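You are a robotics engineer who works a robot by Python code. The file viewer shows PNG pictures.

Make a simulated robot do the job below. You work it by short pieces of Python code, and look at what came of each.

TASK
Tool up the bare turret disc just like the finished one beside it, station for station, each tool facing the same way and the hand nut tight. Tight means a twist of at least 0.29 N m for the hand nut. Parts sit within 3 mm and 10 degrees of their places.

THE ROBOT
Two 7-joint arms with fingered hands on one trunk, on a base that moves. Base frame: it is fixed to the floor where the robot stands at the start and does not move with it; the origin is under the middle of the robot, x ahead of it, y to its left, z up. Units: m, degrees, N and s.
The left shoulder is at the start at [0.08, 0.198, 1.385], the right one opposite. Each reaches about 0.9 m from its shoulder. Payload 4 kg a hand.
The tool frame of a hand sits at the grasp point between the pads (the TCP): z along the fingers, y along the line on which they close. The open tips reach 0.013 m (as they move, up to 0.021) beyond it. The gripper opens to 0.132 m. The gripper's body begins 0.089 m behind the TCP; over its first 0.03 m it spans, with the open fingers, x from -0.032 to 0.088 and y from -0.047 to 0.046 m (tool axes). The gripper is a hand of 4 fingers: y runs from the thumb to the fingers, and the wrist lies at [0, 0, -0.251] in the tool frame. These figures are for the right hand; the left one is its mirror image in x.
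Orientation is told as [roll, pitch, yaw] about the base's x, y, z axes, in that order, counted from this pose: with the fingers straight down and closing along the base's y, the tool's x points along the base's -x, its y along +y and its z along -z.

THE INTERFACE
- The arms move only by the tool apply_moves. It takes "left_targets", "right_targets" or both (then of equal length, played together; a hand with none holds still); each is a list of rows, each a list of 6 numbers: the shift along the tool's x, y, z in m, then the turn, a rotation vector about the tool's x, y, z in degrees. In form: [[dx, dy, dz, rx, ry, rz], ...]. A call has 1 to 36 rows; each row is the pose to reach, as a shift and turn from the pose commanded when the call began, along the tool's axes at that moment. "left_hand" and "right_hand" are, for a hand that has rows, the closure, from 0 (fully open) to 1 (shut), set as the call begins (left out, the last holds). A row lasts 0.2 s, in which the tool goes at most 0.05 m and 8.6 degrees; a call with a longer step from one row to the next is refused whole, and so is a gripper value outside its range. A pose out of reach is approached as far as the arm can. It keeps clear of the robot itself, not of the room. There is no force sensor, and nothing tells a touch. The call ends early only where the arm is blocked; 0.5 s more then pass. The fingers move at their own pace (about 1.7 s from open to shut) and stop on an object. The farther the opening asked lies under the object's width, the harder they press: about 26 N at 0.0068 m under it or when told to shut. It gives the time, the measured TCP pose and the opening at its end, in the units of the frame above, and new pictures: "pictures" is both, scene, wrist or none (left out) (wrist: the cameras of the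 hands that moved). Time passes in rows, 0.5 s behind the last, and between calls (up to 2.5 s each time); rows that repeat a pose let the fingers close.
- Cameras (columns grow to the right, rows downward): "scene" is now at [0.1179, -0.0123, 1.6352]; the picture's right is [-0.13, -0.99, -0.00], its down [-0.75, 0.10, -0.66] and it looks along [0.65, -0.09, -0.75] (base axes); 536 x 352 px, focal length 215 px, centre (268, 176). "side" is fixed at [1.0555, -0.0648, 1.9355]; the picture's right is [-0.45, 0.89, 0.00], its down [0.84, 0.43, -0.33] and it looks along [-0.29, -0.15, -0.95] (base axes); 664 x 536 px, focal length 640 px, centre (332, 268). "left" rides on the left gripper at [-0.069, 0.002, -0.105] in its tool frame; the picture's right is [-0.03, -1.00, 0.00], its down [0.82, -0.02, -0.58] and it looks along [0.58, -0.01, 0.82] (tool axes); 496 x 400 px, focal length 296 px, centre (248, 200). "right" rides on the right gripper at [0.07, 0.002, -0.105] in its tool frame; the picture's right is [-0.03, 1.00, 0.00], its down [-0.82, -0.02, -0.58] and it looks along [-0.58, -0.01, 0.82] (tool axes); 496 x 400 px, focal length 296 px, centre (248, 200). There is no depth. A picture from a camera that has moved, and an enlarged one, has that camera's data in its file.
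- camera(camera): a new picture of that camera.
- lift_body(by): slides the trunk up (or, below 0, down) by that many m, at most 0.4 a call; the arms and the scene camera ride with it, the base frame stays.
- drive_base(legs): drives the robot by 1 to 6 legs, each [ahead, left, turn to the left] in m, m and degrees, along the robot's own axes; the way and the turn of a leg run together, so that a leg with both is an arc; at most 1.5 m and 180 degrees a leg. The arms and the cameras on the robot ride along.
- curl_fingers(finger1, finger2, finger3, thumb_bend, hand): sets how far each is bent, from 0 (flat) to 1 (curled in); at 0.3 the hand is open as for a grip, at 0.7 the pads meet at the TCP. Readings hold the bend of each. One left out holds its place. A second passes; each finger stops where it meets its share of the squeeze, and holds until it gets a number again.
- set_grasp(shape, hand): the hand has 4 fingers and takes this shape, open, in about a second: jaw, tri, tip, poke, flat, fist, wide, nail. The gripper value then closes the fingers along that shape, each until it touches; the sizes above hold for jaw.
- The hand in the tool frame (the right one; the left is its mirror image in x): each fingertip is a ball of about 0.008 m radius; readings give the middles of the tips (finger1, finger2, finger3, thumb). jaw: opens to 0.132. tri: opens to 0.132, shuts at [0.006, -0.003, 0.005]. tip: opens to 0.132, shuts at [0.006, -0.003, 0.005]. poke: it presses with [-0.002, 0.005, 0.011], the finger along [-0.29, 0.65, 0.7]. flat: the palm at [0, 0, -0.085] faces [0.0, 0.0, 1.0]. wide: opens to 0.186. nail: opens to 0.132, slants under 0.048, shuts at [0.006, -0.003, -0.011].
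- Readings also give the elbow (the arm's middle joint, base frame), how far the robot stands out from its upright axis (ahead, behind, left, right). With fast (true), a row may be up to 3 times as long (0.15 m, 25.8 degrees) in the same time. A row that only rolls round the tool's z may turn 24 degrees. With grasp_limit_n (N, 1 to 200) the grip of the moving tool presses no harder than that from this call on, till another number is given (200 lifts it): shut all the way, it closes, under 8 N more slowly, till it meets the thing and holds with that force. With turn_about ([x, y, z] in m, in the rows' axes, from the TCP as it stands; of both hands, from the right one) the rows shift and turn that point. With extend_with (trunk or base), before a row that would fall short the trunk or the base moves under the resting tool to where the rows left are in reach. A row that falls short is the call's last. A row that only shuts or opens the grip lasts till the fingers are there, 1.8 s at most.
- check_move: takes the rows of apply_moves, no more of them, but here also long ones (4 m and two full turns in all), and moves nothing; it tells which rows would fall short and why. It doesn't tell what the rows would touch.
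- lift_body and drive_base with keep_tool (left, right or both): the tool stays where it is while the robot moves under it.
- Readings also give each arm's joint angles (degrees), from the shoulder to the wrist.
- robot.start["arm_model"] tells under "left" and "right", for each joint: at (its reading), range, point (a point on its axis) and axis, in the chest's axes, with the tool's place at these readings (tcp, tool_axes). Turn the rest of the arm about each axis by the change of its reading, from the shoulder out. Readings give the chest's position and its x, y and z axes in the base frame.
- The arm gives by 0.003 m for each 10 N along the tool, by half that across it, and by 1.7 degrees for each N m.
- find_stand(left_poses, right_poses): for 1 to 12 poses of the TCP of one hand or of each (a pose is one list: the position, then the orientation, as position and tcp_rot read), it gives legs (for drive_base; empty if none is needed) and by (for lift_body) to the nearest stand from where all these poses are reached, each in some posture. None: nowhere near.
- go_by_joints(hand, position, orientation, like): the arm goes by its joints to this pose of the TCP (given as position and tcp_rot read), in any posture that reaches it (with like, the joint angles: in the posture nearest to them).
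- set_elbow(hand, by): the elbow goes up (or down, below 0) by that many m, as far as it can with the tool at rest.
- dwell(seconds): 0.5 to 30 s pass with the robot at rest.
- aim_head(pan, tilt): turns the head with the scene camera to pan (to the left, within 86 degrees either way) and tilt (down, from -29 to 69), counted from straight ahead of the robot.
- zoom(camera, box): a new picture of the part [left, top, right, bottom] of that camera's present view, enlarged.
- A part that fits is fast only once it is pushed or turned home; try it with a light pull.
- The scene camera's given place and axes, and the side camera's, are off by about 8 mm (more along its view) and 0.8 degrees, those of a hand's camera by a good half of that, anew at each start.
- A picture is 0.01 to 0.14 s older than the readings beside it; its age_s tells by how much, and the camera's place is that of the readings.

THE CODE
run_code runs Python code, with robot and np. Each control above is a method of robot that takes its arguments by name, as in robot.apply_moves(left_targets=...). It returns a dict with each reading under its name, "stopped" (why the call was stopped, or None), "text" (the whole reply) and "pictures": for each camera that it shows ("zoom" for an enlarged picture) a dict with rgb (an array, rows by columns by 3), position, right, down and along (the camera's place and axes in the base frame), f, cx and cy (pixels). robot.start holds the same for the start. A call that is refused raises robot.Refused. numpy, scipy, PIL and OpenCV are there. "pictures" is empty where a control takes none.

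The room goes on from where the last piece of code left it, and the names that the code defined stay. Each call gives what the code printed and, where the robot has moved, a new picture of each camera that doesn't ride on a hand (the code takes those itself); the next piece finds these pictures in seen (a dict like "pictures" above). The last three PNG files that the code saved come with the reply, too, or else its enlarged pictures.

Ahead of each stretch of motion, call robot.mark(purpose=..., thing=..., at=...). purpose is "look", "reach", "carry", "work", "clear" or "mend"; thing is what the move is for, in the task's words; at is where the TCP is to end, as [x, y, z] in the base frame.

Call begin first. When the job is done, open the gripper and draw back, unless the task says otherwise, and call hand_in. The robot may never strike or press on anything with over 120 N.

Request:
begin()

```text
The code runs in /workdir/runs/start0.
time: 0.0
left_position: [0.6303, 0.077, 0.9865]
left_tcp_rot: [0.0, 0.0, 0.1]
left_finger_gap: 0.1319
left_shape: jaw
left_bend: [0.3, 0.3, 0.3, 0.3]
left_fingertips: [[-0.0174, 0.0744, 0.0056], [0.0186, 0.0739, 0.0043], [0.0179, -0.0735, 0.0049], [-0.0178, -0.0736, 0.0053]]
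left_joint angles: [-12.3, 44.7, -0.4, 65.3, 125.1, 141.3, -132.7]
left_elbow: [0.3348, 0.1394, 1.1725]
right_position: [0.3624, -0.2824, 0.9874]
right_tcp_rot: [0.0, 0.2, -0.1]
right_finger_gap: 0.1318
right_shape: jaw
right_bend: [0.3, 0.3, 0.3, 0.3]
right_fingertips: [[0.0178, 0.0742, 0.0049], [-0.017, 0.0738, 0.0042], [-0.0173, -0.0744, 0.0048], [0.0177, -0.0742, 0.005]]
right_joint angles: [16.9, -41.8, 72.0, 86.8, 109.7, 159.7, 2.8]
right_elbow: [0.0863, -0.1983, 1.1288]
trunk travel left (down, up): [-0.794, 0.046]
robot x, y, heading: [-0.0013, -0.0024, -0.1]
stands out: [0.725, 0.275, 0.278, 0.366]
chest position: [0.0025, -0.0003, 1.3844]
chest axes: [[1.0, 0.0, -0.0023], [0.0, 1.0, 0.0005], [0.0023, -0.0005, 1.0]]
head pan, tilt: [-7.7, 48.9]
at 0 s; pictures: scene, side
```

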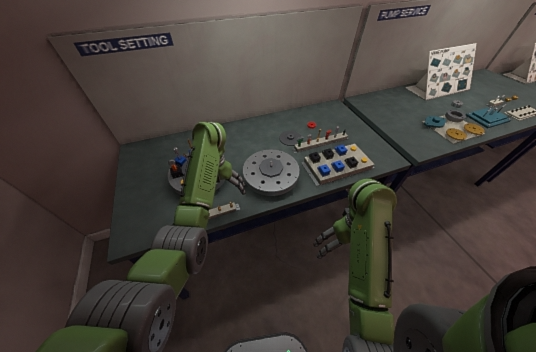

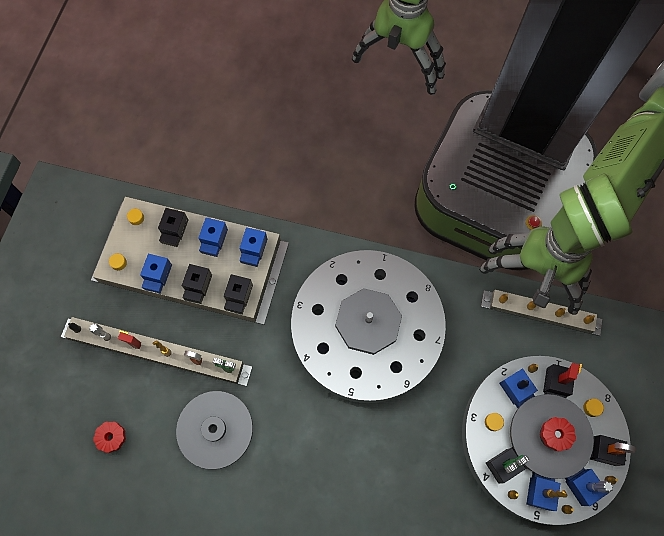

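```python
from PIL import Image
import json
print({k:(v if k not in ('pictures','text') else None) for k,v in robot.start.items()})
def save(p,name):
    Image.fromarray(p['rgb']).save(name)
Z={}
for n,b in dict(fin=[455,345,645,535],bare=[280,240,460,410],rack=[80,185,300,335]).items():
    r=robot.zoom(camera='side',box=b)
    Z[n]=r['pictures']['zoom']
    print(n,{k:(v if k!='rgb' else v.shape) for k,v in Z[n].items()})
    save(Z[n],n+'.png')
```

```text
{'stopped': None, 'text': None, 'time': 0.0, 'left_position': [0.6303, 0.077, 0.9865], 'left_tcp_rot': [0.0, 0.0, 0.1], 'left_finger_gap': 0.1319, 'left_shape': 'jaw', 'left_bend': [0.3, 0.3, 0.3, 0.3], 'left_fingertips': [[-0.0174, 0.0744, 0.0056], [0.0186, 0.0739, 0.0043], [0.0179, -0.0735, 0.0049], [-0.0178, -0.0736, 0.0053]], 'left_joint angles': [-12.3, 44.7, -0.4, 65.3, 125.1, 141.3, -132.7], 'left_elbow': [0.3348, 0.1394, 1.1725], 'right_position': [0.3624, -0.2824, 0.9874], 'right_tcp_rot': [0.0, 0.2, -0.1], 'right_finger_gap': 0.1318, 'right_shape': 'jaw', 'right_bend': [0.3, 0.3, 0.3, 0.3], 'right_fingertips': [[0.0178, 0.0742, 0.0049], [-0.017, 0.0738, 0.0042], [-0.0173, -0.0744, 0.0048], [0.0177, -0.0742, 0.005]], 'right_joint angles': [16.9, -41.8, 72.0, 86.8, 109.7, 159.7, 2.8], 'right_elbow': [0.0863, -0.1983, 1.1288], 'trunk travel left (down, up)': [-0.794, 0.046], 'robot x, y, heading': [-0.0013, -0.0024, -0.1], 'stands out': [0.725, 0.275, 0.278, 0.366], 'chest position': [0.0025, -0.0003, 1.3844], 'chest axes': [[1.0, 0.0, -0.0023], [0.0, 1.0, 0.0005], [0.0023, -0.0005, 1.0]], 'head pan, tilt': [-7.7, 48.9], 'pictures': None, 'arm_model': {'left': {'at': [-12.26, 44.75, -0.39, 65.28, 125.07, 141.3, -132.66], 'range': [[-107.0, 107.0], [-66.0, 124.0], [-26.0, 95.0], [2.0, 147.0], [-164.0, 164.0],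 [-164.0, 164.0], [-172.0, 172.0]], 'point': [[0.0766, 0.1983, 0.1003], [0.0768, 0.1982, 0.0002], [0.1926, 0.1731, -0.1188], [0.3328, 0.1426, -0.2133], [0.4345, 0.1205, -0.2142], [0.6253, 0.0791, -0.144], [0.6255, 0.079, -0.214]], 'axis': [[-0.0023, 0.0005, 1.0], [-0.2123, -0.9772, 0.0], [-0.2123, -0.9772, 0.0], [-0.2123, -0.9772, 0.0], [-0.9196, 0.1998, -0.3384], [-0.5886, 0.637, 0.4977], [-0.0035, 0.0007, 1.0]], 'slides': [False, False, False, False, False, False, False], 'tcp': [0.6261, 0.0789, -0.3953], 'tool_axes': [[-1.0, -0.0001, -0.0035], [-0.0001, 1.0, -0.0007], [0.0035, -0.0007, -1.0]]}, 'right': {'at': [16.88, -41.79, 71.99, 86.83, 109.67, 159.75, 2.78], 'range': [[-107.0, 107.0], [-66.0, 124.0], [-26.0, 95.0], [2.0, 147.0], [-164.0, 164.0], [-164.0, 164.0], [-172.0, 172.0]], 'point': [[0.0766, -0.1968, 0.1005], [0.0768, -0.1968, 0.0004], [-0.03, -0.1644, -0.1251], [0.081, -0.198, -0.2518], [0.1798, -0.228, -0.2393], [0.3565, -0.2816, -0.1445], [0.3567, -0.2817, -0.2145]], 'axis': [[0.0023, -0.0005, -1.0], [-0.2904, -0.9569, -0.0002], [-0.2904, -0.9569, -0.0002], [-0.2904, -0.9569, -0.0002], [0.8513, -0.2584, 0.4566], [0.8668, 0.0417, -0.497], [0.0037, -0.0006, -1.0]], 'slides': [False, False, False, False, False, False, False], 'tcp': [0.3574, -0.2818, -0.3959], 'tool_axes': [[-1.0, 0.0, -0.0037], [0.0, 1.0, -0.0006], [0.0037, -0.0006, -1.0]]}}}
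fin {'position': array([ 1.0555, -0.0648,  1.9355]), 'right': array([-0.4511,  0.8925,  0.    ]), 'down': array([ 0.8439,  0.4266, -0.3255]), 'along': array([-0.2905, -0.1468, -0.9456]), 'f': 1804.6, 'cx': -272.6, 'cy': -217.2, 'age_s': 0.125, 'rgb': (536, 664, 3)}
bare {'position': array([ 1.0555, -0.0648,  1.9355]), 'right': array([-0.4511,  0.8925,  0.    ]), 'down': array([ 0.8439,  0.4266, -0.3255]), 'along': array([-0.2905, -0.1468, -0.9456]), 'f': 2016.9, 'cx': 212.2, 'cy': 88.3, 'age_s': 0.125, 'rgb': (536, 664, 3)}
rack {'position': array([ 1.0555, -0.0648,  1.9355]), 'right': array([-0.4511,  0.8925,  0.    ]), 'down': array([ 0.8439,  0.4266, -0.3255]), 'along': array([-0.2905, -0.1468, -0.9456]), 'f': 1930.7, 'cx': 760.6, 'cy': 292.1, 'age_s': 0.125, 'rgb': (536, 664, 3)}
at 0 s; pictures: fin.png, bare.png, rack.png
```

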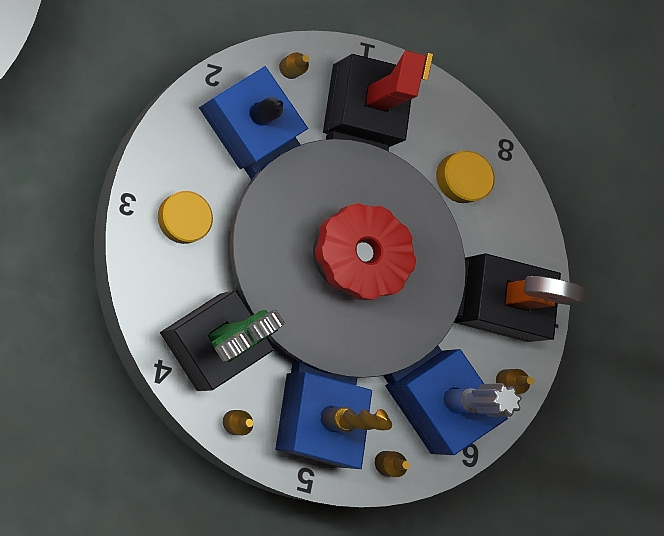

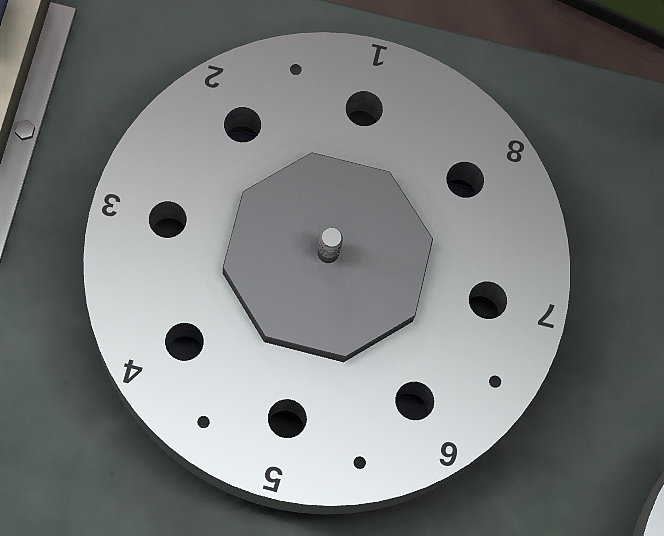

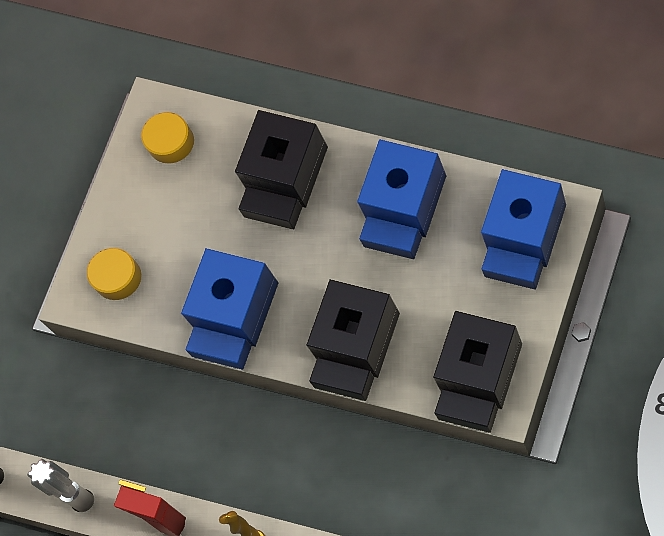

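```python
for n,b in dict(tools1=[55,300,160,385],tools2=[150,320,255,405],noz=[475,255,610,365]).items():
    r=robot.zoom(camera='side',box=b)
    Z[n]=r['pictures']['zoom']
    save(Z[n],n+'.png')
```

```text
at 0 s; pictures: tools1.png, tools2.png, noz.png
```

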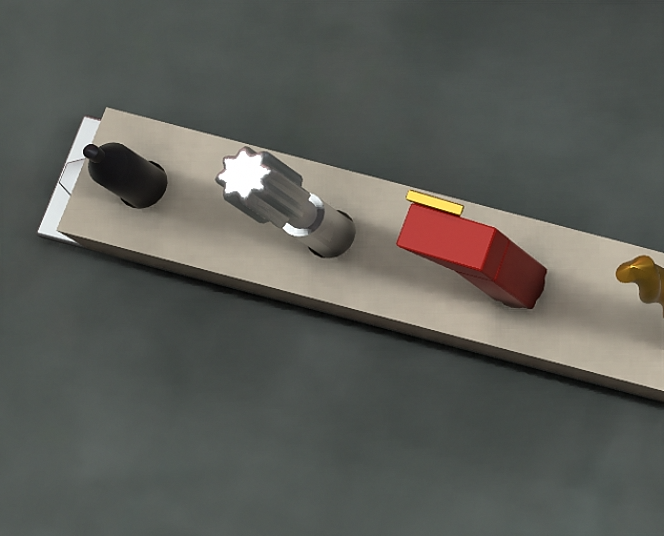

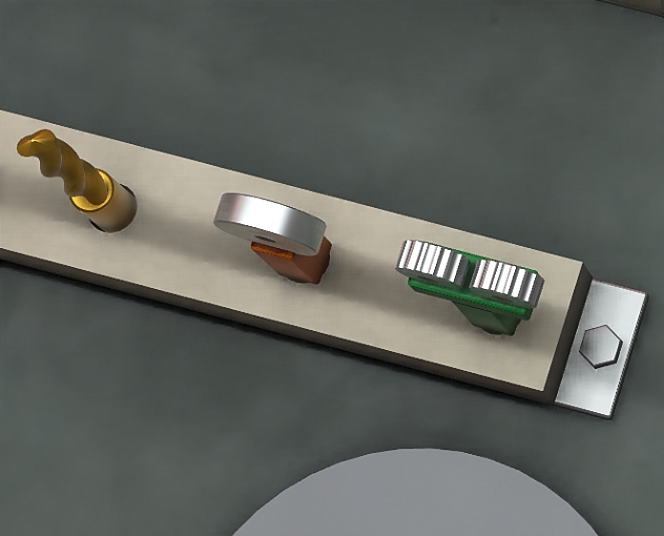

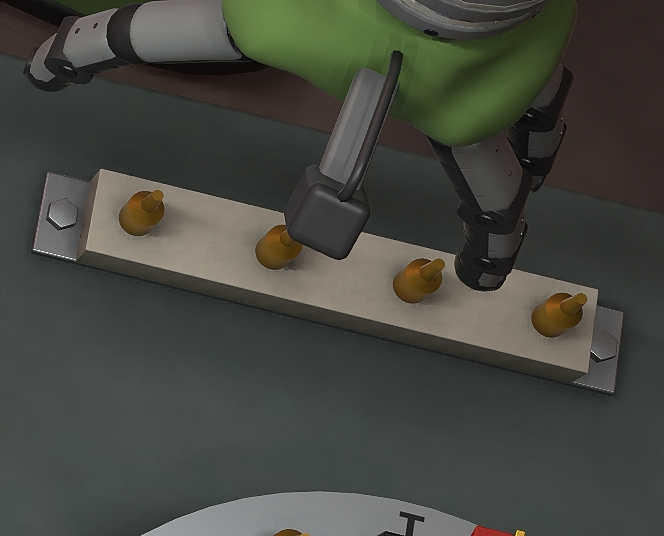

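```python
for n,b in dict(s1=[270,112,380,188],s2=[155,140,255,222],s3=[230,140,320,200]).items():
    r=robot.zoom(camera='scene',box=b)
    Z[n]=r['pictures']['zoom']
    save(Z[n],n+'.png')
```

```text
at 0 s; pictures: s1.png, s2.png, s3.png
```

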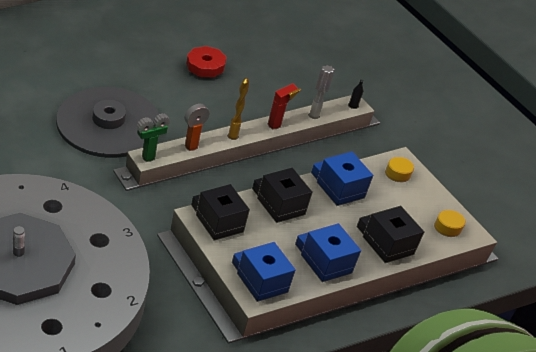

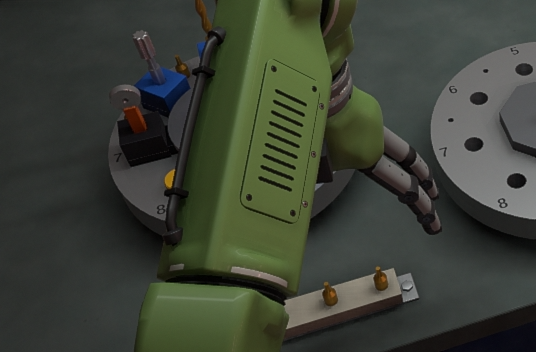

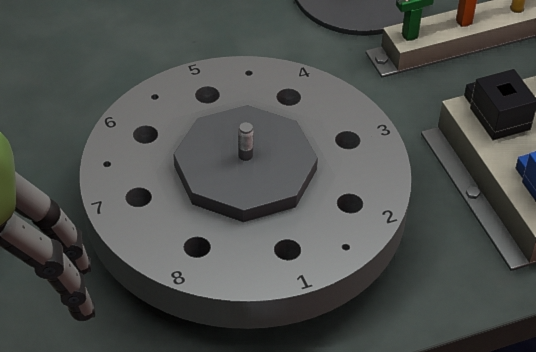

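```python
for n in ['left','right']:
    r=robot.camera(camera=n)
    Z[n+'0']=r['pictures'][n]
    save(Z[n+'0'],n+'0.png')
    print({k:(v if k!='rgb' else v.shape) for k,v in Z[n+'0'].items()})
r=robot.zoom(camera='side',box=[85,370,260,490]);Z['plate']=r['pictures']['zoom'];save(Z['plate'],'plate.png')
```

```text
{'position': array([0.7002, 0.0807, 1.0911]), 'right': array([ 0.0237, -0.9997, -0.0018]), 'down': array([-0.8163, -0.0204,  0.5772]), 'along': array([-0.5771, -0.0122, -0.8166]), 'f': 295.9, 'cx': 248.0, 'cy': 200.0, 'age_s': 0.105, 'rgb': (400, 496, 3)}
{'position': array([ 0.2914, -0.2804,  1.0899]), 'right': array([ 0.0256,  0.9997, -0.001 ]), 'down': array([ 0.8173, -0.0204,  0.5759]), 'along': array([ 0.5757, -0.0155, -0.8175]), 'f': 295.9, 'cx': 248.0, 'cy': 200.0, 'age_s': 0.107, 'rgb': (400, 496, 3)}
at 0 s; pictures: left0.png, right0.png, plate.png
```

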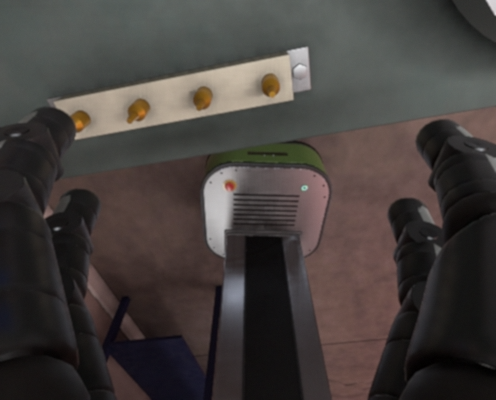

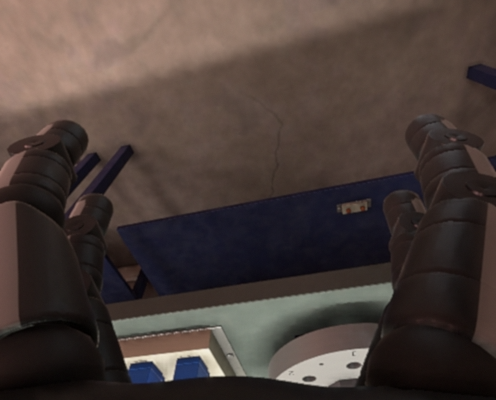

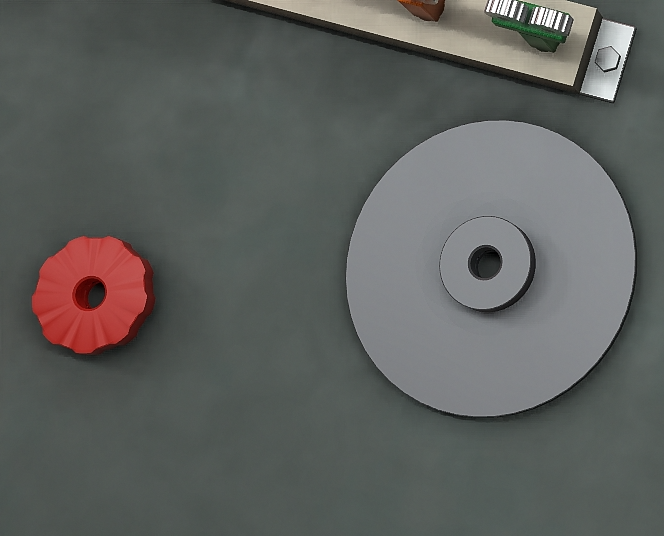

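```python
import cv2
def zoom(cam,box,name=None):
    r=robot.zoom(camera=cam,box=list(box)); p=r['pictures']['zoom']
    if name: Z[name]=p; save(p,name+'.png')
    return p
def ray(p,u,v):
    d=np.array(p['along'])+np.array(p['right'])*(u-p['cx'])/p['f']+np.array(p['down'])*(v-p['cy'])/p['f']
    return np.array(p['position']),d/np.linalg.norm(d)
def proj(p,X):
    X=np.asarray(X,float); d=X-np.array(p['position'])
    z=d@np.array(p['along'])
    return np.stack([p['cx']+p['f']*(d@np.array(p['right']))/z,p['cy']+p['f']*(d@np.array(p['down']))/z],-1)
def onz(p,u,v,z):
    o,d=ray(p,u,v); return o+d*(z-o[2])/d[2]
def tri(obs):
    A=np.zeros((3,3));b=np.zeros(3)
    rs=[ray(*o) for o in obs]
    for o,d in rs:
        M=np.eye(3)-np.outer(d,d);A+=M;b+=M@o
    X=np.linalg.solve(A,b)
    return X,[round(float(np.linalg.norm(np.cross(X-o,d))),4) for o,d in rs]
np.set_printoptions(precision=4,suppress=True,linewidth=150)
zoom('side',[490,345,600,434],'f1');zoom('side',[550,410,660,499],'f2');zoom('side',[475,435,585,524],'f3')
print(tri([(Z['bare'],331,237),(Z['s3'],246,127)]))
print(tri([(Z['bare'],364,108),(Z['s3'],287,249)]))
print(tri([(Z['bare'],287,418),(Z['s3'],207,94)]))
print(tri([(Z['bare'],168,219),(Z['s3'],347,140)]))
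print(tri([(Z['bare'],488,300),(Z['s3'],138,197)]))
```

```text
(array([ 0.7957, -0.124 ,  0.9452]), [0.0049, 0.0049])
(array([ 0.71  , -0.1429,  0.8974]), [0.0044, 0.0044])
(array([ 0.8808, -0.1046,  0.9021]), [0.0056, 0.0056])
(array([ 0.8141, -0.2093,  0.9003]), [0.004, 0.004])
(array([ 0.7766, -0.0376,  0.8982]), [0.006, 0.006])
at 0 s; pictures: f1.png, f2.png, f3.png
```

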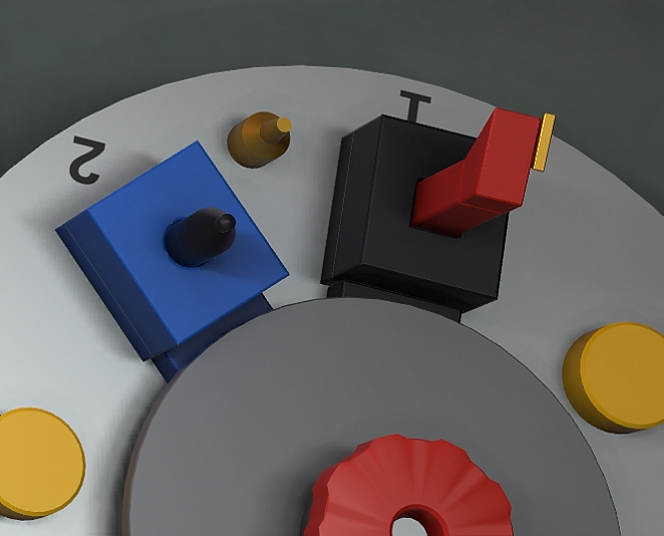

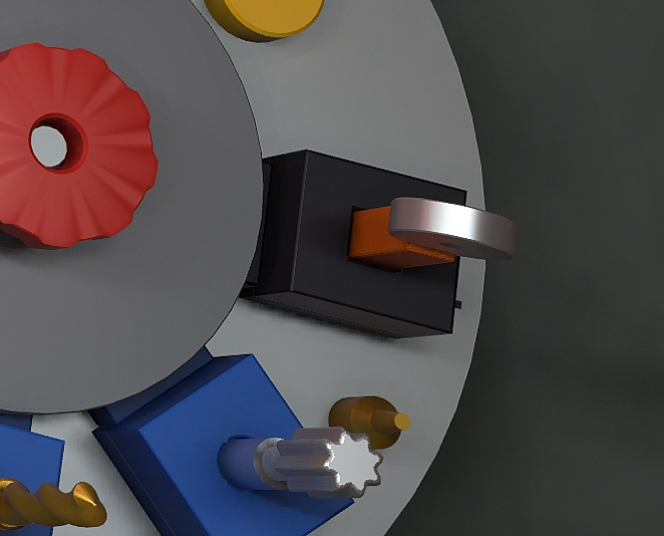

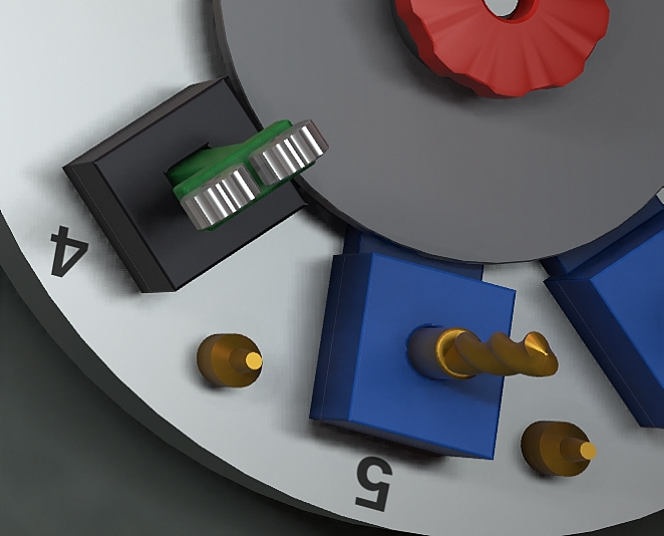

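```python
import time, pickle, os
print(os.cpu_count())
SIZE=dict(side=(664,536,640.),scene=(536,352,215.),left=(496,400,296.),right=(496,400,296.))
def mosaic(cam,box,s=6):
    W,H,f0=SIZE[cam]
    bw,bh=W/s,H/s
    nx=int(np.ceil((box[2]-box[0])/(bw-2)));ny=int(np.ceil((box[3]-box[1])/(bh-2)))
    out=np.zeros((int((box[3]-box[1])*s),int((box[2]-box[0])*s),3),np.uint8)
    P=None
    for j in range(ny):
        for i in range(nx):
            l=min(box[0]+i*(bw-2),W-bw);t=min(box[1]+j*(bh-2),H-bh)
            p=robot.zoom(camera=cam,box=[l,t,l+bw,t+bh])['pictures']['zoom']
            if P is None:
                P={k:p[k] for k in ('position','right','down','along')}
                P['f']=p['f']; k0=p['f']/f0
                P['cx']=(W/2-box[0])*s;P['cy']=(H/2-box[1])*s
            a=P['f']/p['f']
            M=np.array([[a,0,P['cx']-a*p['cx']+0.5*(a-1)],[0,a,P['cy']-a*p['cy']+0.5*(a-1)]])
            w=cv2.warpAffine(p['rgb'],M,out.shape[1::-1],flags=cv2.INTER_CUBIC,borderMode=cv2.BORDER_REPLICATE)
            m=cv2.warpAffine(np.ones(p['rgb'].shape[:2],np.uint8),M,out.shape[1::-1],flags=cv2.INTER_NEAREST)
            out[m>0]=w[m>0]
    P['rgb']=out;P['cam']=cam
    return P
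t=time.time()
p=robot.zoom(camera='side',box=[100.5,200.25,100.5+664/6,200.25+536/6]);print(p['text']);print({k:v for k,v in p['pictures']['zoom'].items() if k!='rgb'},time.time()-t)
p=robot.zoom(camera='side',box=[100,200,210,289]);print({k:v for k,v in p['pictures']['zoom'].items() if k!='rgb'},time.time()-t)
```

```text
2
6.00 times; it has an f, cx and cy of its own
{'position': array([ 1.0555, -0.0648,  1.9355]), 'right': array([-0.4511,  0.8925,  0.    ]), 'down': array([ 0.8439,  0.4266, -0.3255]), 'along': array([-0.2905, -0.1468, -0.9456]), 'f': 3835.2, 'cx': 1388.1, 'cy': 406.5, 'age_s': 0.125} 1.3695697784423828
{'position': array([ 1.0555, -0.0648,  1.9355]), 'right': array([-0.4511,  0.8925,  0.    ]), 'down': array([ 0.8439,  0.4266, -0.3255]), 'along': array([-0.2905, -0.1468, -0.9456]), 'f': 3852.4, 'cx': 1398.0, 'cy': 409.5, 'age_s': 0.125} 2.489809513092041
at 0 s; pictures: 017_zoom.png, 018_zoom.png
```

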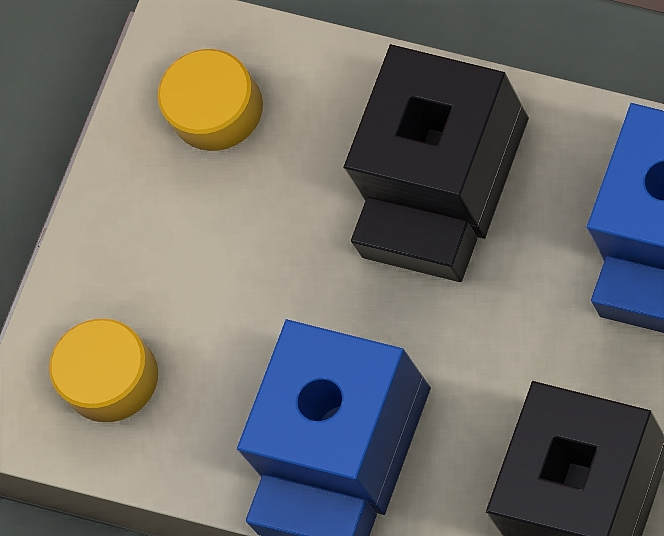

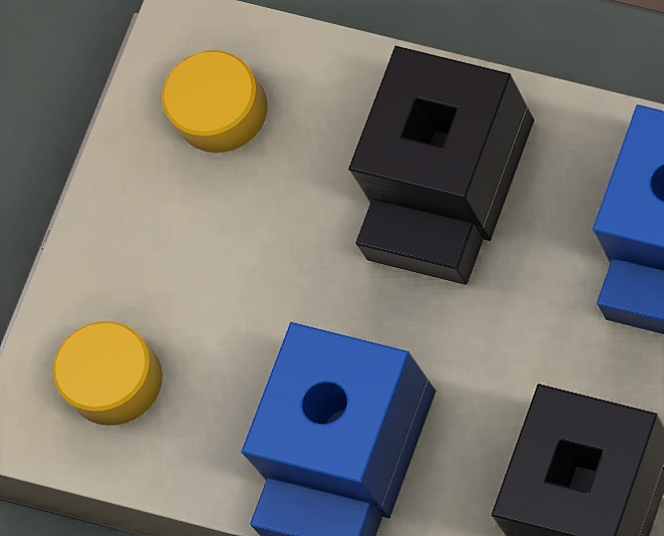

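```python
S0=mosaic('side',[30,150,664,536])
H0=mosaic('scene',[150,105,420,230])
pickle.dump((S0,H0,Z),open('m0.pkl','wb'))
def crop(P,box,scale=1.0):
    l,t,r,b=[int(round(x)) for x in box]
    Q={k:v for k,v in P.items() if k!='rgb'}
    im=P['rgb']; Hh,Ww=im.shape[:2]
    pad=np.zeros((b-t,r-l,3),np.uint8)
    l2,t2,r2,b2=max(l,0),max(t,0),min(r,Ww),min(b,Hh)
    if r2>l2 and b2>t2: pad[t2-t:b2-t,l2-l:r2-l]=im[t2:b2,l2:r2]
    if scale!=1: pad=cv2.resize(pad,None,fx=scale,fy=scale,interpolation=cv2.INTER_CUBIC if scale>1 else cv2.INTER_AREA)
    Q['rgb']=pad;Q['f']=P['f']*scale;Q['cx']=(P['cx']-l)*scale;Q['cy']=(P['cy']-t)*scale
    return Q
save(H0,'H0.png'); save(crop(S0,[0,0,3804,2316],0.4),'S0s.png')
print(S0['rgb'].shape,H0['rgb'].shape)
```

```text
(2316, 3804, 3) (750, 1620, 3)
at 0 s; pictures: H0.png, S0s.png
```

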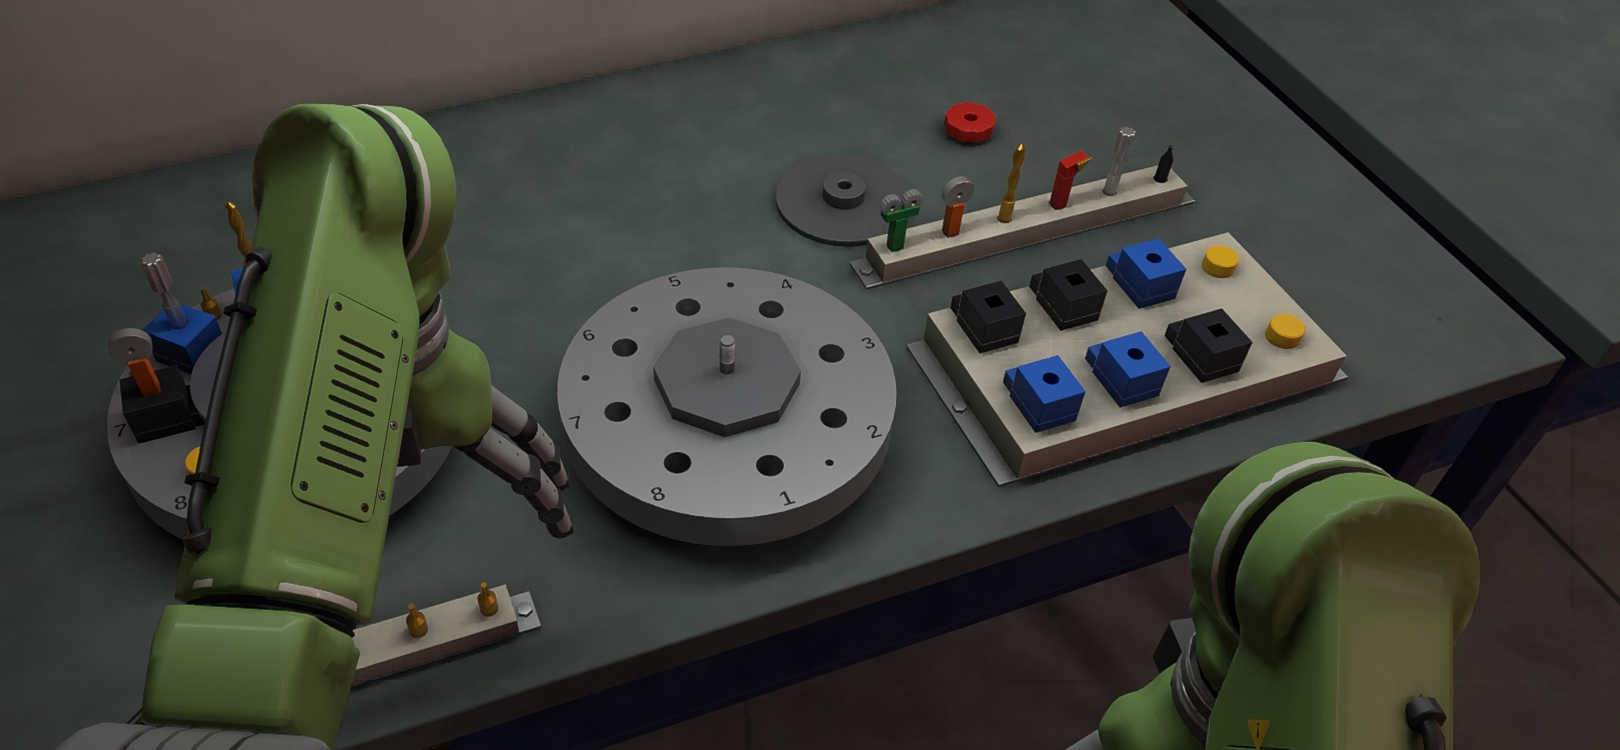

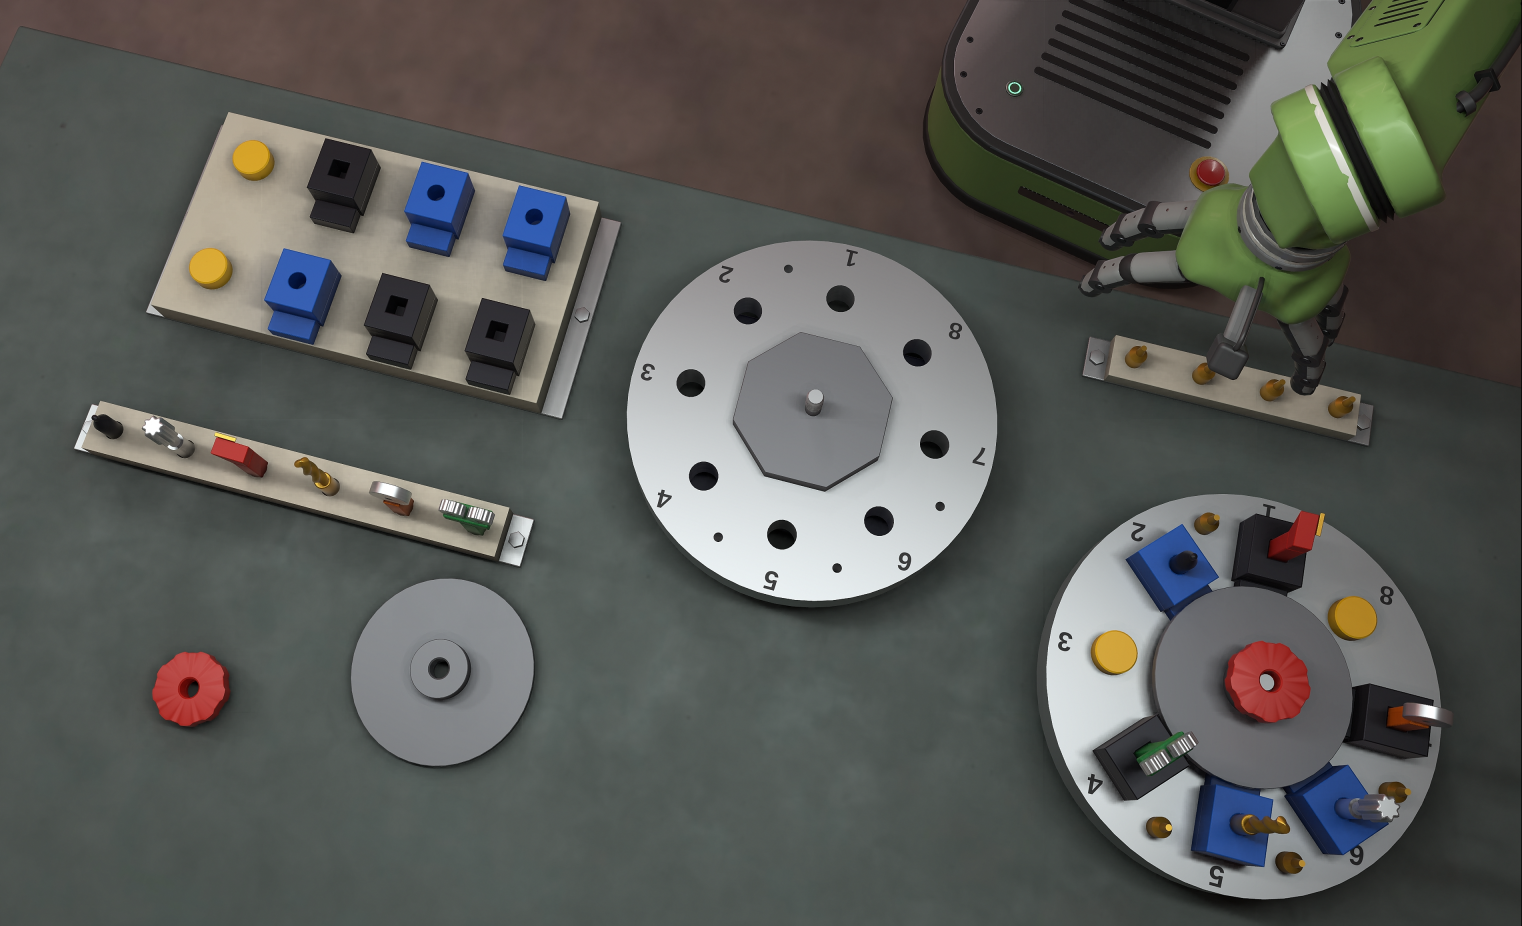

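```python
src=r'''
import numpy as np, cv2
from scipy.spatial.transform import Rotation as Rot
from scipy.optimize import least_squares
from scipy.ndimage import map_coordinates
def Rz(a):
    a=np.radians(a);c,s=np.cos(a),np.sin(a);return np.array([[c,-s,0],[s,c,0],[0,0,1.]])
def Rv(v): return Rot.from_rotvec(np.radians(np.asarray(v,float))).as_matrix()
def rv(R): return np.degrees(Rot.from_matrix(R).as_rotvec())
def T(R=None,p=(0,0,0)):
    M=np.eye(4)
    if R is not None: M[:3,:3]=R
    M[:3,3]=p;return M
def Tz(x,y,z,a=0): return T(Rz(a),(x,y,z))
def T6(d): return T(Rv(d[3:6]),d[:3])
def t6(M): return np.r_[M[:3,3],rv(M[:3,:3])]
def inv(M):
    R=M[:3,:3].T;return T(R,-R@M[:3,3])
def ap(M,X): return np.asarray(X,float)@M[:3,:3].T+M[:3,3]
def camT(P):
    R=np.stack([P['right'],P['down'],P['along']],1);U,_,V=np.linalg.svd(R);return T(U@V,P['position'])
def withT(P,M):
    Q=dict(P);Q['position']=M[:3,3].copy();Q['right']=M[:3,0].copy();Q['down']=M[:3,1].copy();Q['along']=M[:3,2].copy();return Q
def pj(P,M,X):
    c=(np.asarray(X,float)-M[:3,3])@M[:3,:3]
    return np.stack([P['cx']+P['f']*c[...,0]/c[...,2],P['cy']+P['f']*c[...,1]/c[...,2]],-1)
# primitives: (kind, M, scale(3), flags). local z from 0 to 1. flags: t top edges, b bottom edges, s side edges, o occludes
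def box(M,x0,x1,y0,y1,z0,z1,fl='tbso'): return ('box',M@T(None,((x0+x1)/2,(y0+y1)/2,z0)),np.array([(x1-x0)/2,(y1-y0)/2,z1-z0]),fl)
def cyl(M,r,z0,z1,fl='tbso',x=0,y=0): return ('cyl',M@T(None,(x,y,z0)),np.array([r,r,z1-z0]),fl)
def octo(M,r,z0,z1,fl='tbso'): return ('oct',M@T(None,(0,0,z0)),np.array([r,r,z1-z0]),fl)
def hole(M,r,z,x=0,y=0): return cyl(M,r,z-1e-4,z,'t',x,y)
def sqh(M,r,z,x=0,y=0): return box(M,x-r,x+r,y-r,y+r,z-1e-4,z,'t')
def _poly(kind):
    n={'box':4,'oct':8,'cyl':32}[kind]
    a=np.arange(n)*2*np.pi/n
    N=np.stack([np.cos(a),np.sin(a)],1)
    V=np.stack([np.cos(a-np.pi/n),np.sin(a-np.pi/n)],1)/np.cos(np.pi/n)
    return N,V
POLY={k:_poly(k) for k in ('box','oct','cyl')}
def samples(pr,C,step):
    kind,M,s,fl=pr;c=ap(inv(M),C)/s
    L=[];D=[]
    def seg(a,b):
        a=np.array(a,float);b=np.array(b,float);ln=np.linalg.norm((b-a)*s);n=int(min(max(ln/step,2),60))
        t=(np.arange(n)+0.5)/n;t=0.06+0.88*t
        L.append(a+np.outer(t,b-a));D.append(np.tile(b-a,(n,1)))
    if kind=='cyl':
        n=int(min(max(2*np.pi*s[0]/step,20),200));a=np.arange(n)*2*np.pi/n
        N=np.stack([np.cos(a),np.sin(a)],1);front=N@c[:2]>1
        for f,z,vis in (('t',1,c[2]>1),('b',0,c[2]<0)):
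            if f in fl:
                m=front|vis
                L.append(np.c_[N,np.full(n,z)][m]);D.append(np.c_[-N[:,1],N[:,0],np.zeros(n)][m])
        d=np.linalg.norm(c[:2])
        if 's' in fl and d>1.05:
            a0=np.arctan2(c[1],c[0]);da=np.arccos(1/d)
            for a in (a0+da,a0-da): seg((np.cos(a),np.sin(a),0),(np.cos(a),np.sin(a),1))
    else:
        N,V=POLY[kind];n=len(N);front=N@c[:2]>1
        for i in range(n):
            for f,z,vis in (('t',1,c[2]>1),('b',0,c[2]<0)):
                if f in fl and (front[i] or vis): seg((*V[i],z),(*V[(i+1)%n],z))
            if 's' in fl and (front[i] or front[i-1]): seg((*V[i],0),(*V[i],1))
    if not L: return np.zeros((0,3)),np.zeros((0,3))
    return np.vstack(L),np.vstack(D)
def occl(pr,C,X,eps=3e-4):
    kind,M,s,fl=pr;Mi=inv(M);s2=np.maximum(s-np.array([eps,eps,0]),1e-5)
    c=ap(Mi,C)/s2;x=ap(Mi,X)/s2
    N=POLY[kind][0];A=np.vstack([np.c_[N,np.zeros(len(N))],[0,0,1],[0,0,-1]]);e=eps/s[2];b=np.r_[np.ones(len(N)),1-e,-e]
    den=(x-c)@A.T;num=b-A@c
    with np.errstate(divide='ignore',invalid='ignore'):
        t=num/den
    t0=np.max(np.where(den<0,t,0),1);t1=np.min(np.where(den>0,t,1),1)
    return np.maximum(t0,0)<np.minimum(t1,1)
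def visible(prs,P,M,steppx=8):
    C=M[:3,3];out=[];Hh,Ww=P['rgb'].shape[:2]
    I=[];L=[];D=[];X=[];DX=[]
    for i,pr in enumerate(prs):
        if not set(pr[3])&set('tbs'): continue
        step=steppx*np.linalg.norm(pr[1][:3,3]-C)/P['f']
        l,d=samples(pr,C,step)
        if len(l)==0: continue
        I.append(np.full(len(l),i));L.append(l);X.append(ap(pr[1],l*pr[2]));DX.append((d*pr[2])@pr[1][:3,:3].T)
    if not I: return np.zeros(0,int),np.zeros((0,3)),np.zeros((0,2)),np.zeros((0,2))
    I=np.concatenate(I);L=np.vstack(L);X=np.vstack(X);DX=np.vstack(DX);DX/=np.linalg.norm(DX,axis=1)[:,None]+1e-12
    uv=pj(P,M,X);m=((X-C)@M[:3,2]>0.02)&(uv[:,0]>4)&(uv[:,1]>4)&(uv[:,0]<Ww-4)&(uv[:,1]<Hh-4)
    I,L,X,DX,uv=I[m],L[m],X[m],DX[m],uv[m];m=np.ones(len(I),bool)
    for i,pr in enumerate(prs):
        if 'o' in pr[3] and len(I): m&=~(occl(pr,C,X)&(I!=i))
    if P.get('mask') is not None and len(I): m&=P['mask'][uv[:,1].astype(int),uv[:,0].astype(int)]==0
    I,L,X,DX,uv=I[m],L[m],X[m],DX[m],uv[m]
    t=pj(P,M,X+1e-4*DX)-uv;t/=np.linalg.norm(t,axis=1)[:,None]+1e-12
    return I,L,uv,np.c_[-t[:,1],t[:,0]]
def prep(P):
    if 'g' not in P: P['g']=cv2.GaussianBlur(np.sqrt(P['rgb'].astype(np.float32)+8)*22,(0,0),P.get('blur',1.0))
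    return P['g']
def search(P,uv,n,R,thr=2.0):
    g=prep(P);s=np.arange(-R-1.5,R+1.6,0.5);t=np.c_[n[:,1],-n[:,0]]
    prof=0
    for k in (-1.5,0,1.5):
        q=uv[:,None,:]+s[None,:,None]*n[:,None,:]+k*t[:,None,:]-0.5
        prof=prof+cv2.remap(g,q[...,0].astype(np.float32),q[...,1].astype(np.float32),cv2.INTER_LINEAR,borderMode=cv2.BORDER_REPLICATE)/3
    G=np.linalg.norm(prof[:,4:]-prof[:,:-4],axis=2)/2/np.sqrt(3);s=s[2:-2]
    pk=np.zeros_like(G,bool);pk[:,1:-1]=(G[:,1:-1]>=G[:,2:])&(G[:,1:-1]>G[:,:-2])
    sc=np.where(pk&(G>thr),np.sqrt(G)*np.exp(-0.5*(s/(0.7*R))**2),0);j=np.clip(sc.argmax(1),1,len(s)-2);r=np.arange(len(j))
    ok=sc[r,j]>0;a,b,c=G[r,j-1],G[r,j],G[r,j+1]
    off=s[j]+0.5*np.clip(0.5*(a-c)/(a-2*b+c-1e-9),-1,1)
    return off,b,ok
def wpts(prs,I,L):
    Ms=np.stack([p[1] for p in prs]);S=np.stack([p[2] for p in prs])
    return np.einsum('nij,nj->ni',Ms[I,:3,:3],L*S[I])+Ms[I,:3,3]
def fit(par,free,views,Rs=(12,8,5,3,3),prior=None,verbose=True,steppx=8,thr=2.0,extra=None):
    """views: list of (P, fcam(par)->4x4, fmodel(par)->prims). par: dict of floats/arrays. prior: {name:(mean,sigma)}"""
    par={k:(np.array(v,float) if np.ndim(v) else float(v)) for k,v in par.items()}
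    sz=[np.size(par[k]) for k in free];x=np.concatenate([np.ravel(par[k]) for k in free])
    def un(x):
        q=dict(par);i=0
        for k,n in zip(free,sz):
            q[k]=x[i:i+n].copy() if np.ndim(par[k]) else float(x[i]);i+=n
        return q
    for R in Rs:
        q=un(x);obs=[]
        for P,fc,fm in views:
            I,L,uv,n=visible(fm(q),P,fc(q),steppx)
            if len(I)==0: obs.append((I,L,uv,n,np.zeros(0),0));continue
            off,st,ok=search(P,uv,n,R,thr)
            obs.append((I[ok],L[ok],(uv+off[:,None]*n)[ok],n[ok],np.minimum(st[ok]/8,1)**0.5,len(I)))
        def res(x,split=False):
            q=un(x);out=[];cache={}
            for (P,fc,fm),(I,L,uv,n,w,_) in zip(views,obs):
                if len(I)==0: out.append(np.zeros(0));continue
                if fm not in cache: cache[fm]=fm(q)
                out.append(np.sum((pj(P,fc(q),wpts(cache[fm],I,L))-uv)*n,1))
            if split: return out
            pr=[np.ravel((q[k]-np.array(m))/np.array(s)) for k,(m,s) in (prior or {}).items()]
            if extra: pr.append(np.ravel(extra(q)))
            return np.concatenate(out+pr)
        W0=np.concatenate([o[4]*v[0].get('w',1.0) for o,v in zip(obs,views)]);ne=len(W0)
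        for it in range(2):
            r=res(x);J=np.empty((len(r),len(x)))
            for i in range(len(x)):
                xx=x.copy();xx[i]+=1e-6;J[:,i]=(res(xx)-r)/1e-6
            dx=np.zeros(len(x));c=max(R/5,0.6)
            for k in range(8):
                e=r+J@dx;w=np.ones(len(r));w[:ne]=W0/np.sqrt(1+(e[:ne]/c)**2)
                Jw=J*w[:,None];Hs=Jw.T@Jw;Hs=Hs+np.diag(np.diag(Hs)*1e-10+1e-6);dx=-np.linalg.solve(Hs,Jw.T@(r*w))
            x=x+dx
    q=un(x);sd=np.sqrt(np.diag(np.linalg.inv(Hs)))
    q['_q']=[(len(o[0]),o[5],round(float(np.median(np.abs(e))),2) if len(e) else None) for o,e in zip(obs,res(x,True))]
    if verbose:
        print('matched/of/median px',q['_q']);i=0
        if verbose>0.5:
          for k,n in zip(free,sz):
            print('  ',k,np.round(q[k],5),'+-',np.round(sd[i:i+n],5));i+=n
    del q['_q']
    return q
def overlay(P,M,prs,col=(0,255,0),steppx=5,gain=1.0,im=None):
    if im is None: im=(255*(P['rgb']/255.)**(1/gain)).astype(np.uint8).copy()
    I,L,uv,n=visible(prs,P,M,steppx)
    for u,v in uv: cv2.circle(im,(int((u-.5)*16),int((v-.5)*16)),12,col,-1,cv2.LINE_AA,4)
    return im
'''
open('vis.py','w').write(src);exec(src)
def simg(im,name): Image.fromarray(im).save(name)
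# hand-picked pairs: side (0.4 scale picture) and head mosaic
pairs=dict(stud=((816,396),(727,341)),h1=((840,298.5),(769.5,465)),h2=((748,311),(833.5,417.5)),h3=((691,383),(831,353)),h4=((703.5,476),(771,309)),h5=((782,534.5),(688,306.5)),h6=((879,521),(624.5,347)),h7=((934.5,444.5),(617.5,411.5)),h8=((917,352.5),(677.5,462.5)),
 b1=((534,216.5),(1051,378.5)),b2=((436,192.5),(1135.5,353.5)),k3=((339,168.5),(1217,329.5)),k1=((497,329.5),(994,301)),k2=((396.5,305),(1075,279)),b3=((297,280.5),(1153.5,257.5)),
 p1=((251.5,157.5),(1286.5,326.5)),p2=((209,266.5),(1220.5,258)),nut=((189,688),(970.5,117.5)),plate=((439,668),(844.5,184.5)),
 c1=((599,201.5),(1025,454)),c2=((228,112.5),(1346,355.5)),c3=((152,305),(1228,233)),c4=((538,404),(927,315)),
 n1=((1142,347),(484,584)),n2=((1210,364),(412.5,606)),tc=((19,26),(1565,358)),ream=((153,426.5),(1127.5,130.5)),cd=((95,416),(1170.5,146)),fream=((1388,809),(152,258)),
 t1=((510,508),(887,263)),t2=((494,551),(867,241)),t3=((100,401),(1187.5,184)),nb=((1096.5,357),(525,608)),rb=((582.5,315),(960,407)),tb=((516.5,540),(867,270)))
def resid(d,ret=False):
    Sx=withT(S0,camT(S0)@T6(d[:6]));Hx=withT(H0,camT(H0)@T6(d[6:]))
    out=[];X={}
    for k,(a,b) in pairs.items():
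        a=np.array(a)*2.5;x,_=tri([(Sx,*a),(Hx,*b)]);X[k]=x
        out+=list((proj(Sx,x)-a)/2.5)+list(proj(Hx,x)-b)
    for g in (['h%d'%i for i in range(1,9)],['b1','b2','b3','k1','k2','k3'],['c1','c2','c3','c4'],['nb','rb','tb']):
        z=np.array([X[k][2] for k in g]);out+=list((z-z.mean())/0.0006)
    out+=list(d/np.array([.005,.005,.01,.6,.6,.6]*2))
    return X if ret else np.array(out)
r=least_squares(resid,np.zeros(12),x_scale=[.005,.005,.01,.6,.6,.6]*2,loss='soft_l1');print(r.x,np.abs(r.fun).mean())
d0=r.x;X0=resid(r.x,True)
cen=np.mean([X0['h%d'%i] for i in range(1,9)],0);th=np.degrees(np.arctan2(*(X0['h5']-X0['h1'])[1::-1]));print(cen,th)
print('rack dir',np.degrees(np.arctan2(*(X0['c1']-X0['c2'])[1::-1]))-90,np.degrees(np.arctan2(*(X0['t1']-X0['t3'])[1::-1]))-90)
for k,x in X0.items(): print(k,x,ap(inv(Tz(*cen,th)),x))
```

```text
[ 0.002  -0.0003 -0.0085  0.3529  0.3726 -0.0061  0.0018  0.0004  0.0103 -0.2073  0.2085  0.2579] 0.26763914858505644
[ 0.786  -0.1228  0.9024] 12.224052507611471
rack dir 12.423513718356034 12.26780600147761
stud [ 0.7855 -0.1228  0.9471] [-0.0005  0.0001  0.0447]
h1 [ 0.7004 -0.1414  0.9023] [-0.0876 -0.0001 -0.0001]
h2 [ 0.7386 -0.1963  0.9024] [-0.0619 -0.0618  0.    ]
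h3 [ 0.8045 -0.2081  0.9025] [-0.     -0.0873  0.0001]
h4 [ 0.8596 -0.1702  0.9025] [ 0.0619 -0.0619  0.    ]
h5 [ 0.8716 -0.1043  0.9028] [ 0.0876 -0.0001  0.0003]
h6 [ 0.8335 -0.0492  0.9027] [0.062  0.0619 0.0002]
h7 [ 0.7675 -0.0372  0.9021] [ 0.0001  0.0875 -0.0003]
h8 [ 0.7122 -0.0756  0.9021] [-0.0621  0.0617 -0.0003]
b1 [ 0.7466 -0.3653  0.9111] [-0.0899 -0.2287  0.0086]
b2 [ 0.7625 -0.4378  0.9115] [-0.0897 -0.3029  0.0091]
k3 [ 0.7782 -0.5102  0.912 ] [-0.0897 -0.377   0.0095]
k1 [ 0.8337 -0.3463  0.9123] [-0.0007 -0.2286  0.0098]
k2 [ 0.8498 -0.419   0.9119] [-0.0004 -0.303   0.0094]
b3 [ 0.8658 -0.4916  0.9118] [-0.0001 -0.3773  0.0093]
p1 [ 0.794  -0.5828  0.8896] [-0.0896 -0.4513 -0.0128]
p2 [ 0.8813 -0.5638  0.8886] [-0.0002 -0.4512 -0.0139]
nut [ 1.141  -0.4212  0.8615] [ 0.2838 -0.3668 -0.0409]
plate [ 1.0528 -0.2751  0.8643] [ 0.2285 -0.2054 -0.0382]
c1 [ 0.7038 -0.338   0.8772] [-0.1259 -0.1929 -0.0252]
c2 [ 0.7671 -0.6255  0.8771] [-0.1249 -0.4873 -0.0253]
c3 [ 0.9232 -0.5909  0.8771] [ 0.035  -0.4865 -0.0253]
c4 [ 0.8613 -0.3029  0.8759] [ 0.0355 -0.192  -0.0266]
n1 [0.6326 0.067  0.8927] [-0.1098  0.218  -0.0098]
n2 [0.6221 0.1152 0.8918] [-0.1098  0.2673 -0.0106]
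tc [ 0.7686 -0.8357  0.8419] [-0.1679 -0.6931 -0.0605]
ream [ 1.0025 -0.5123  0.937 ] [ 0.1292 -0.4266  0.0346]
cd [ 1.0129 -0.565   0.9073] [ 0.1281 -0.4802  0.0048]
fream [0.8743 0.285  1.0014] [0.1726 0.3798 0.099 ]
t1 [ 0.9351 -0.286   0.8698] [ 0.1112 -0.1911 -0.0327]
t2 [ 0.9669 -0.2784  0.8691] [ 0.1438 -0.1904 -0.0333]
t3 [ 1.0004 -0.5862  0.8712] [ 0.1114 -0.4983 -0.0313]
nb [0.6378 0.0442 0.8497] [-0.1095  0.1946 -0.0527]
rb [ 0.7809 -0.313   0.8486] [-0.0452 -0.1848 -0.0539]
tb [ 0.9508 -0.2743  0.8491] [ 0.129  -0.183  -0.0534]
at 0 s; pictures: none, as the robot has not moved
```

```python
def st_ang(k): return 180+45*(k-1)   # outward direction of station k in the disc frame
NOZ=[1.5,4.5,5.5,6.5]
def m_disc(q,D,holes=range(1,9),nz=NOZ,centre=True):
    p=[cyl(D,q['Rd'],-q['hd'],0,'tbso')]
    if centre: p+=[octo(D,q['Ro'],0,q['ho']),cyl(D,q['rs'],q['ho'],q['hs'],'tso')]
    for k in holes: p.append(hole(D@Tz(0,0,0,st_ang(k))@Tz(q['Rh'],0,0),q['rh'],1e-4))
    for k in nz: p.append(hole(D@Tz(0,0,0,st_ang(k))@Tz(q['Rn'],0,0),q['rn'],1e-4))
    return p
# holder frame: origin on the bore axis at its seat, +x toward the foot
def m_holder(q,M,kind,bore=True,foot=True):
    p=[box(M,q['hx0'],q['hx1'],-q['hw'],q['hw'],0,q['hh'],'tso')]
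    if foot: p.append(box(M,q['hx1'],q['fx'],-q['fw'],q['fw'],0,q['fh'],'tso'))
    if bore: p.append(hole(M,q['rb'],q['hh']+1e-4) if kind=='b' else sqh(M,q['sb'],q['hh']+1e-4))
    return p
def m_plug(q,M): return [cyl(M,q['rp'],0,q['hp'],'tso')]
RK={'b1':(0,0),'b2':(0,1),'k3':(0,2),'p1':(0,3),'k1':(1,0),'k2':(1,1),'b3':(1,2),'p2':(1,3)}
def rackM(q,k):
    i,j=RK[k];return Tz(*q['rk'])@Tz(i*q['px'],-j*q['py'],0)
def m_rack(q,B,have=RK):
    M=B@Tz(*q['rk']);p=[box(M,*q['rkb'][:4],-q['rkb'][4],0,'tso')]
    for k in RK:
        if k in have: p+=m_plug(q,B@rackM(q,k)) if k[0]=='p' else m_holder(q,B@rackM(q,k),k[0])
    return p
G=dict(D=[*cen,th],dS=d0[:6],dH=d0[6:],Rd=0.125,hd=0.04,Ro=0.05,ho=0.012,rs=0.005,hs=0.045,Rh=0.0876,rh=0.0098,Rn=0.105,rn=0.0032,
  hx0=-0.018,hx1=0.022,hw=0.018,hh=0.034,fx=0.037,fw=0.016,fh=0.012,rb=0.0065,sb=0.0065,rp=0.014,hp=0.012,rk=[-0.0897,-0.2287,-0.0255,0],px=0.0895,py=0.0742,rkb=[-0.0355,0.125,-0.258,0.036,0.03])
fS=lambda q:camT(S0)@T6(q['dS']);fH=lambda q:camT(H0)@T6(q['dH'])
fm=lambda q:m_disc(q,Tz(*q['D']))+m_rack(q,Tz(*q['D']))
def show2(q,fm,bs=[300,230,2550,1560],bh=[540,200,1380,570]):
    a=crop(S0,bs,0.7);b=crop(H0,bh,1.9)
    simg(overlay(a,fS(q),fm(q)),'a.png');simg(overlay(b,fH(q),fm(q),gain=1.3),'b.png')
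show2(G,fm)
```

```text
at 0 s; pictures: a.png, b.png
```

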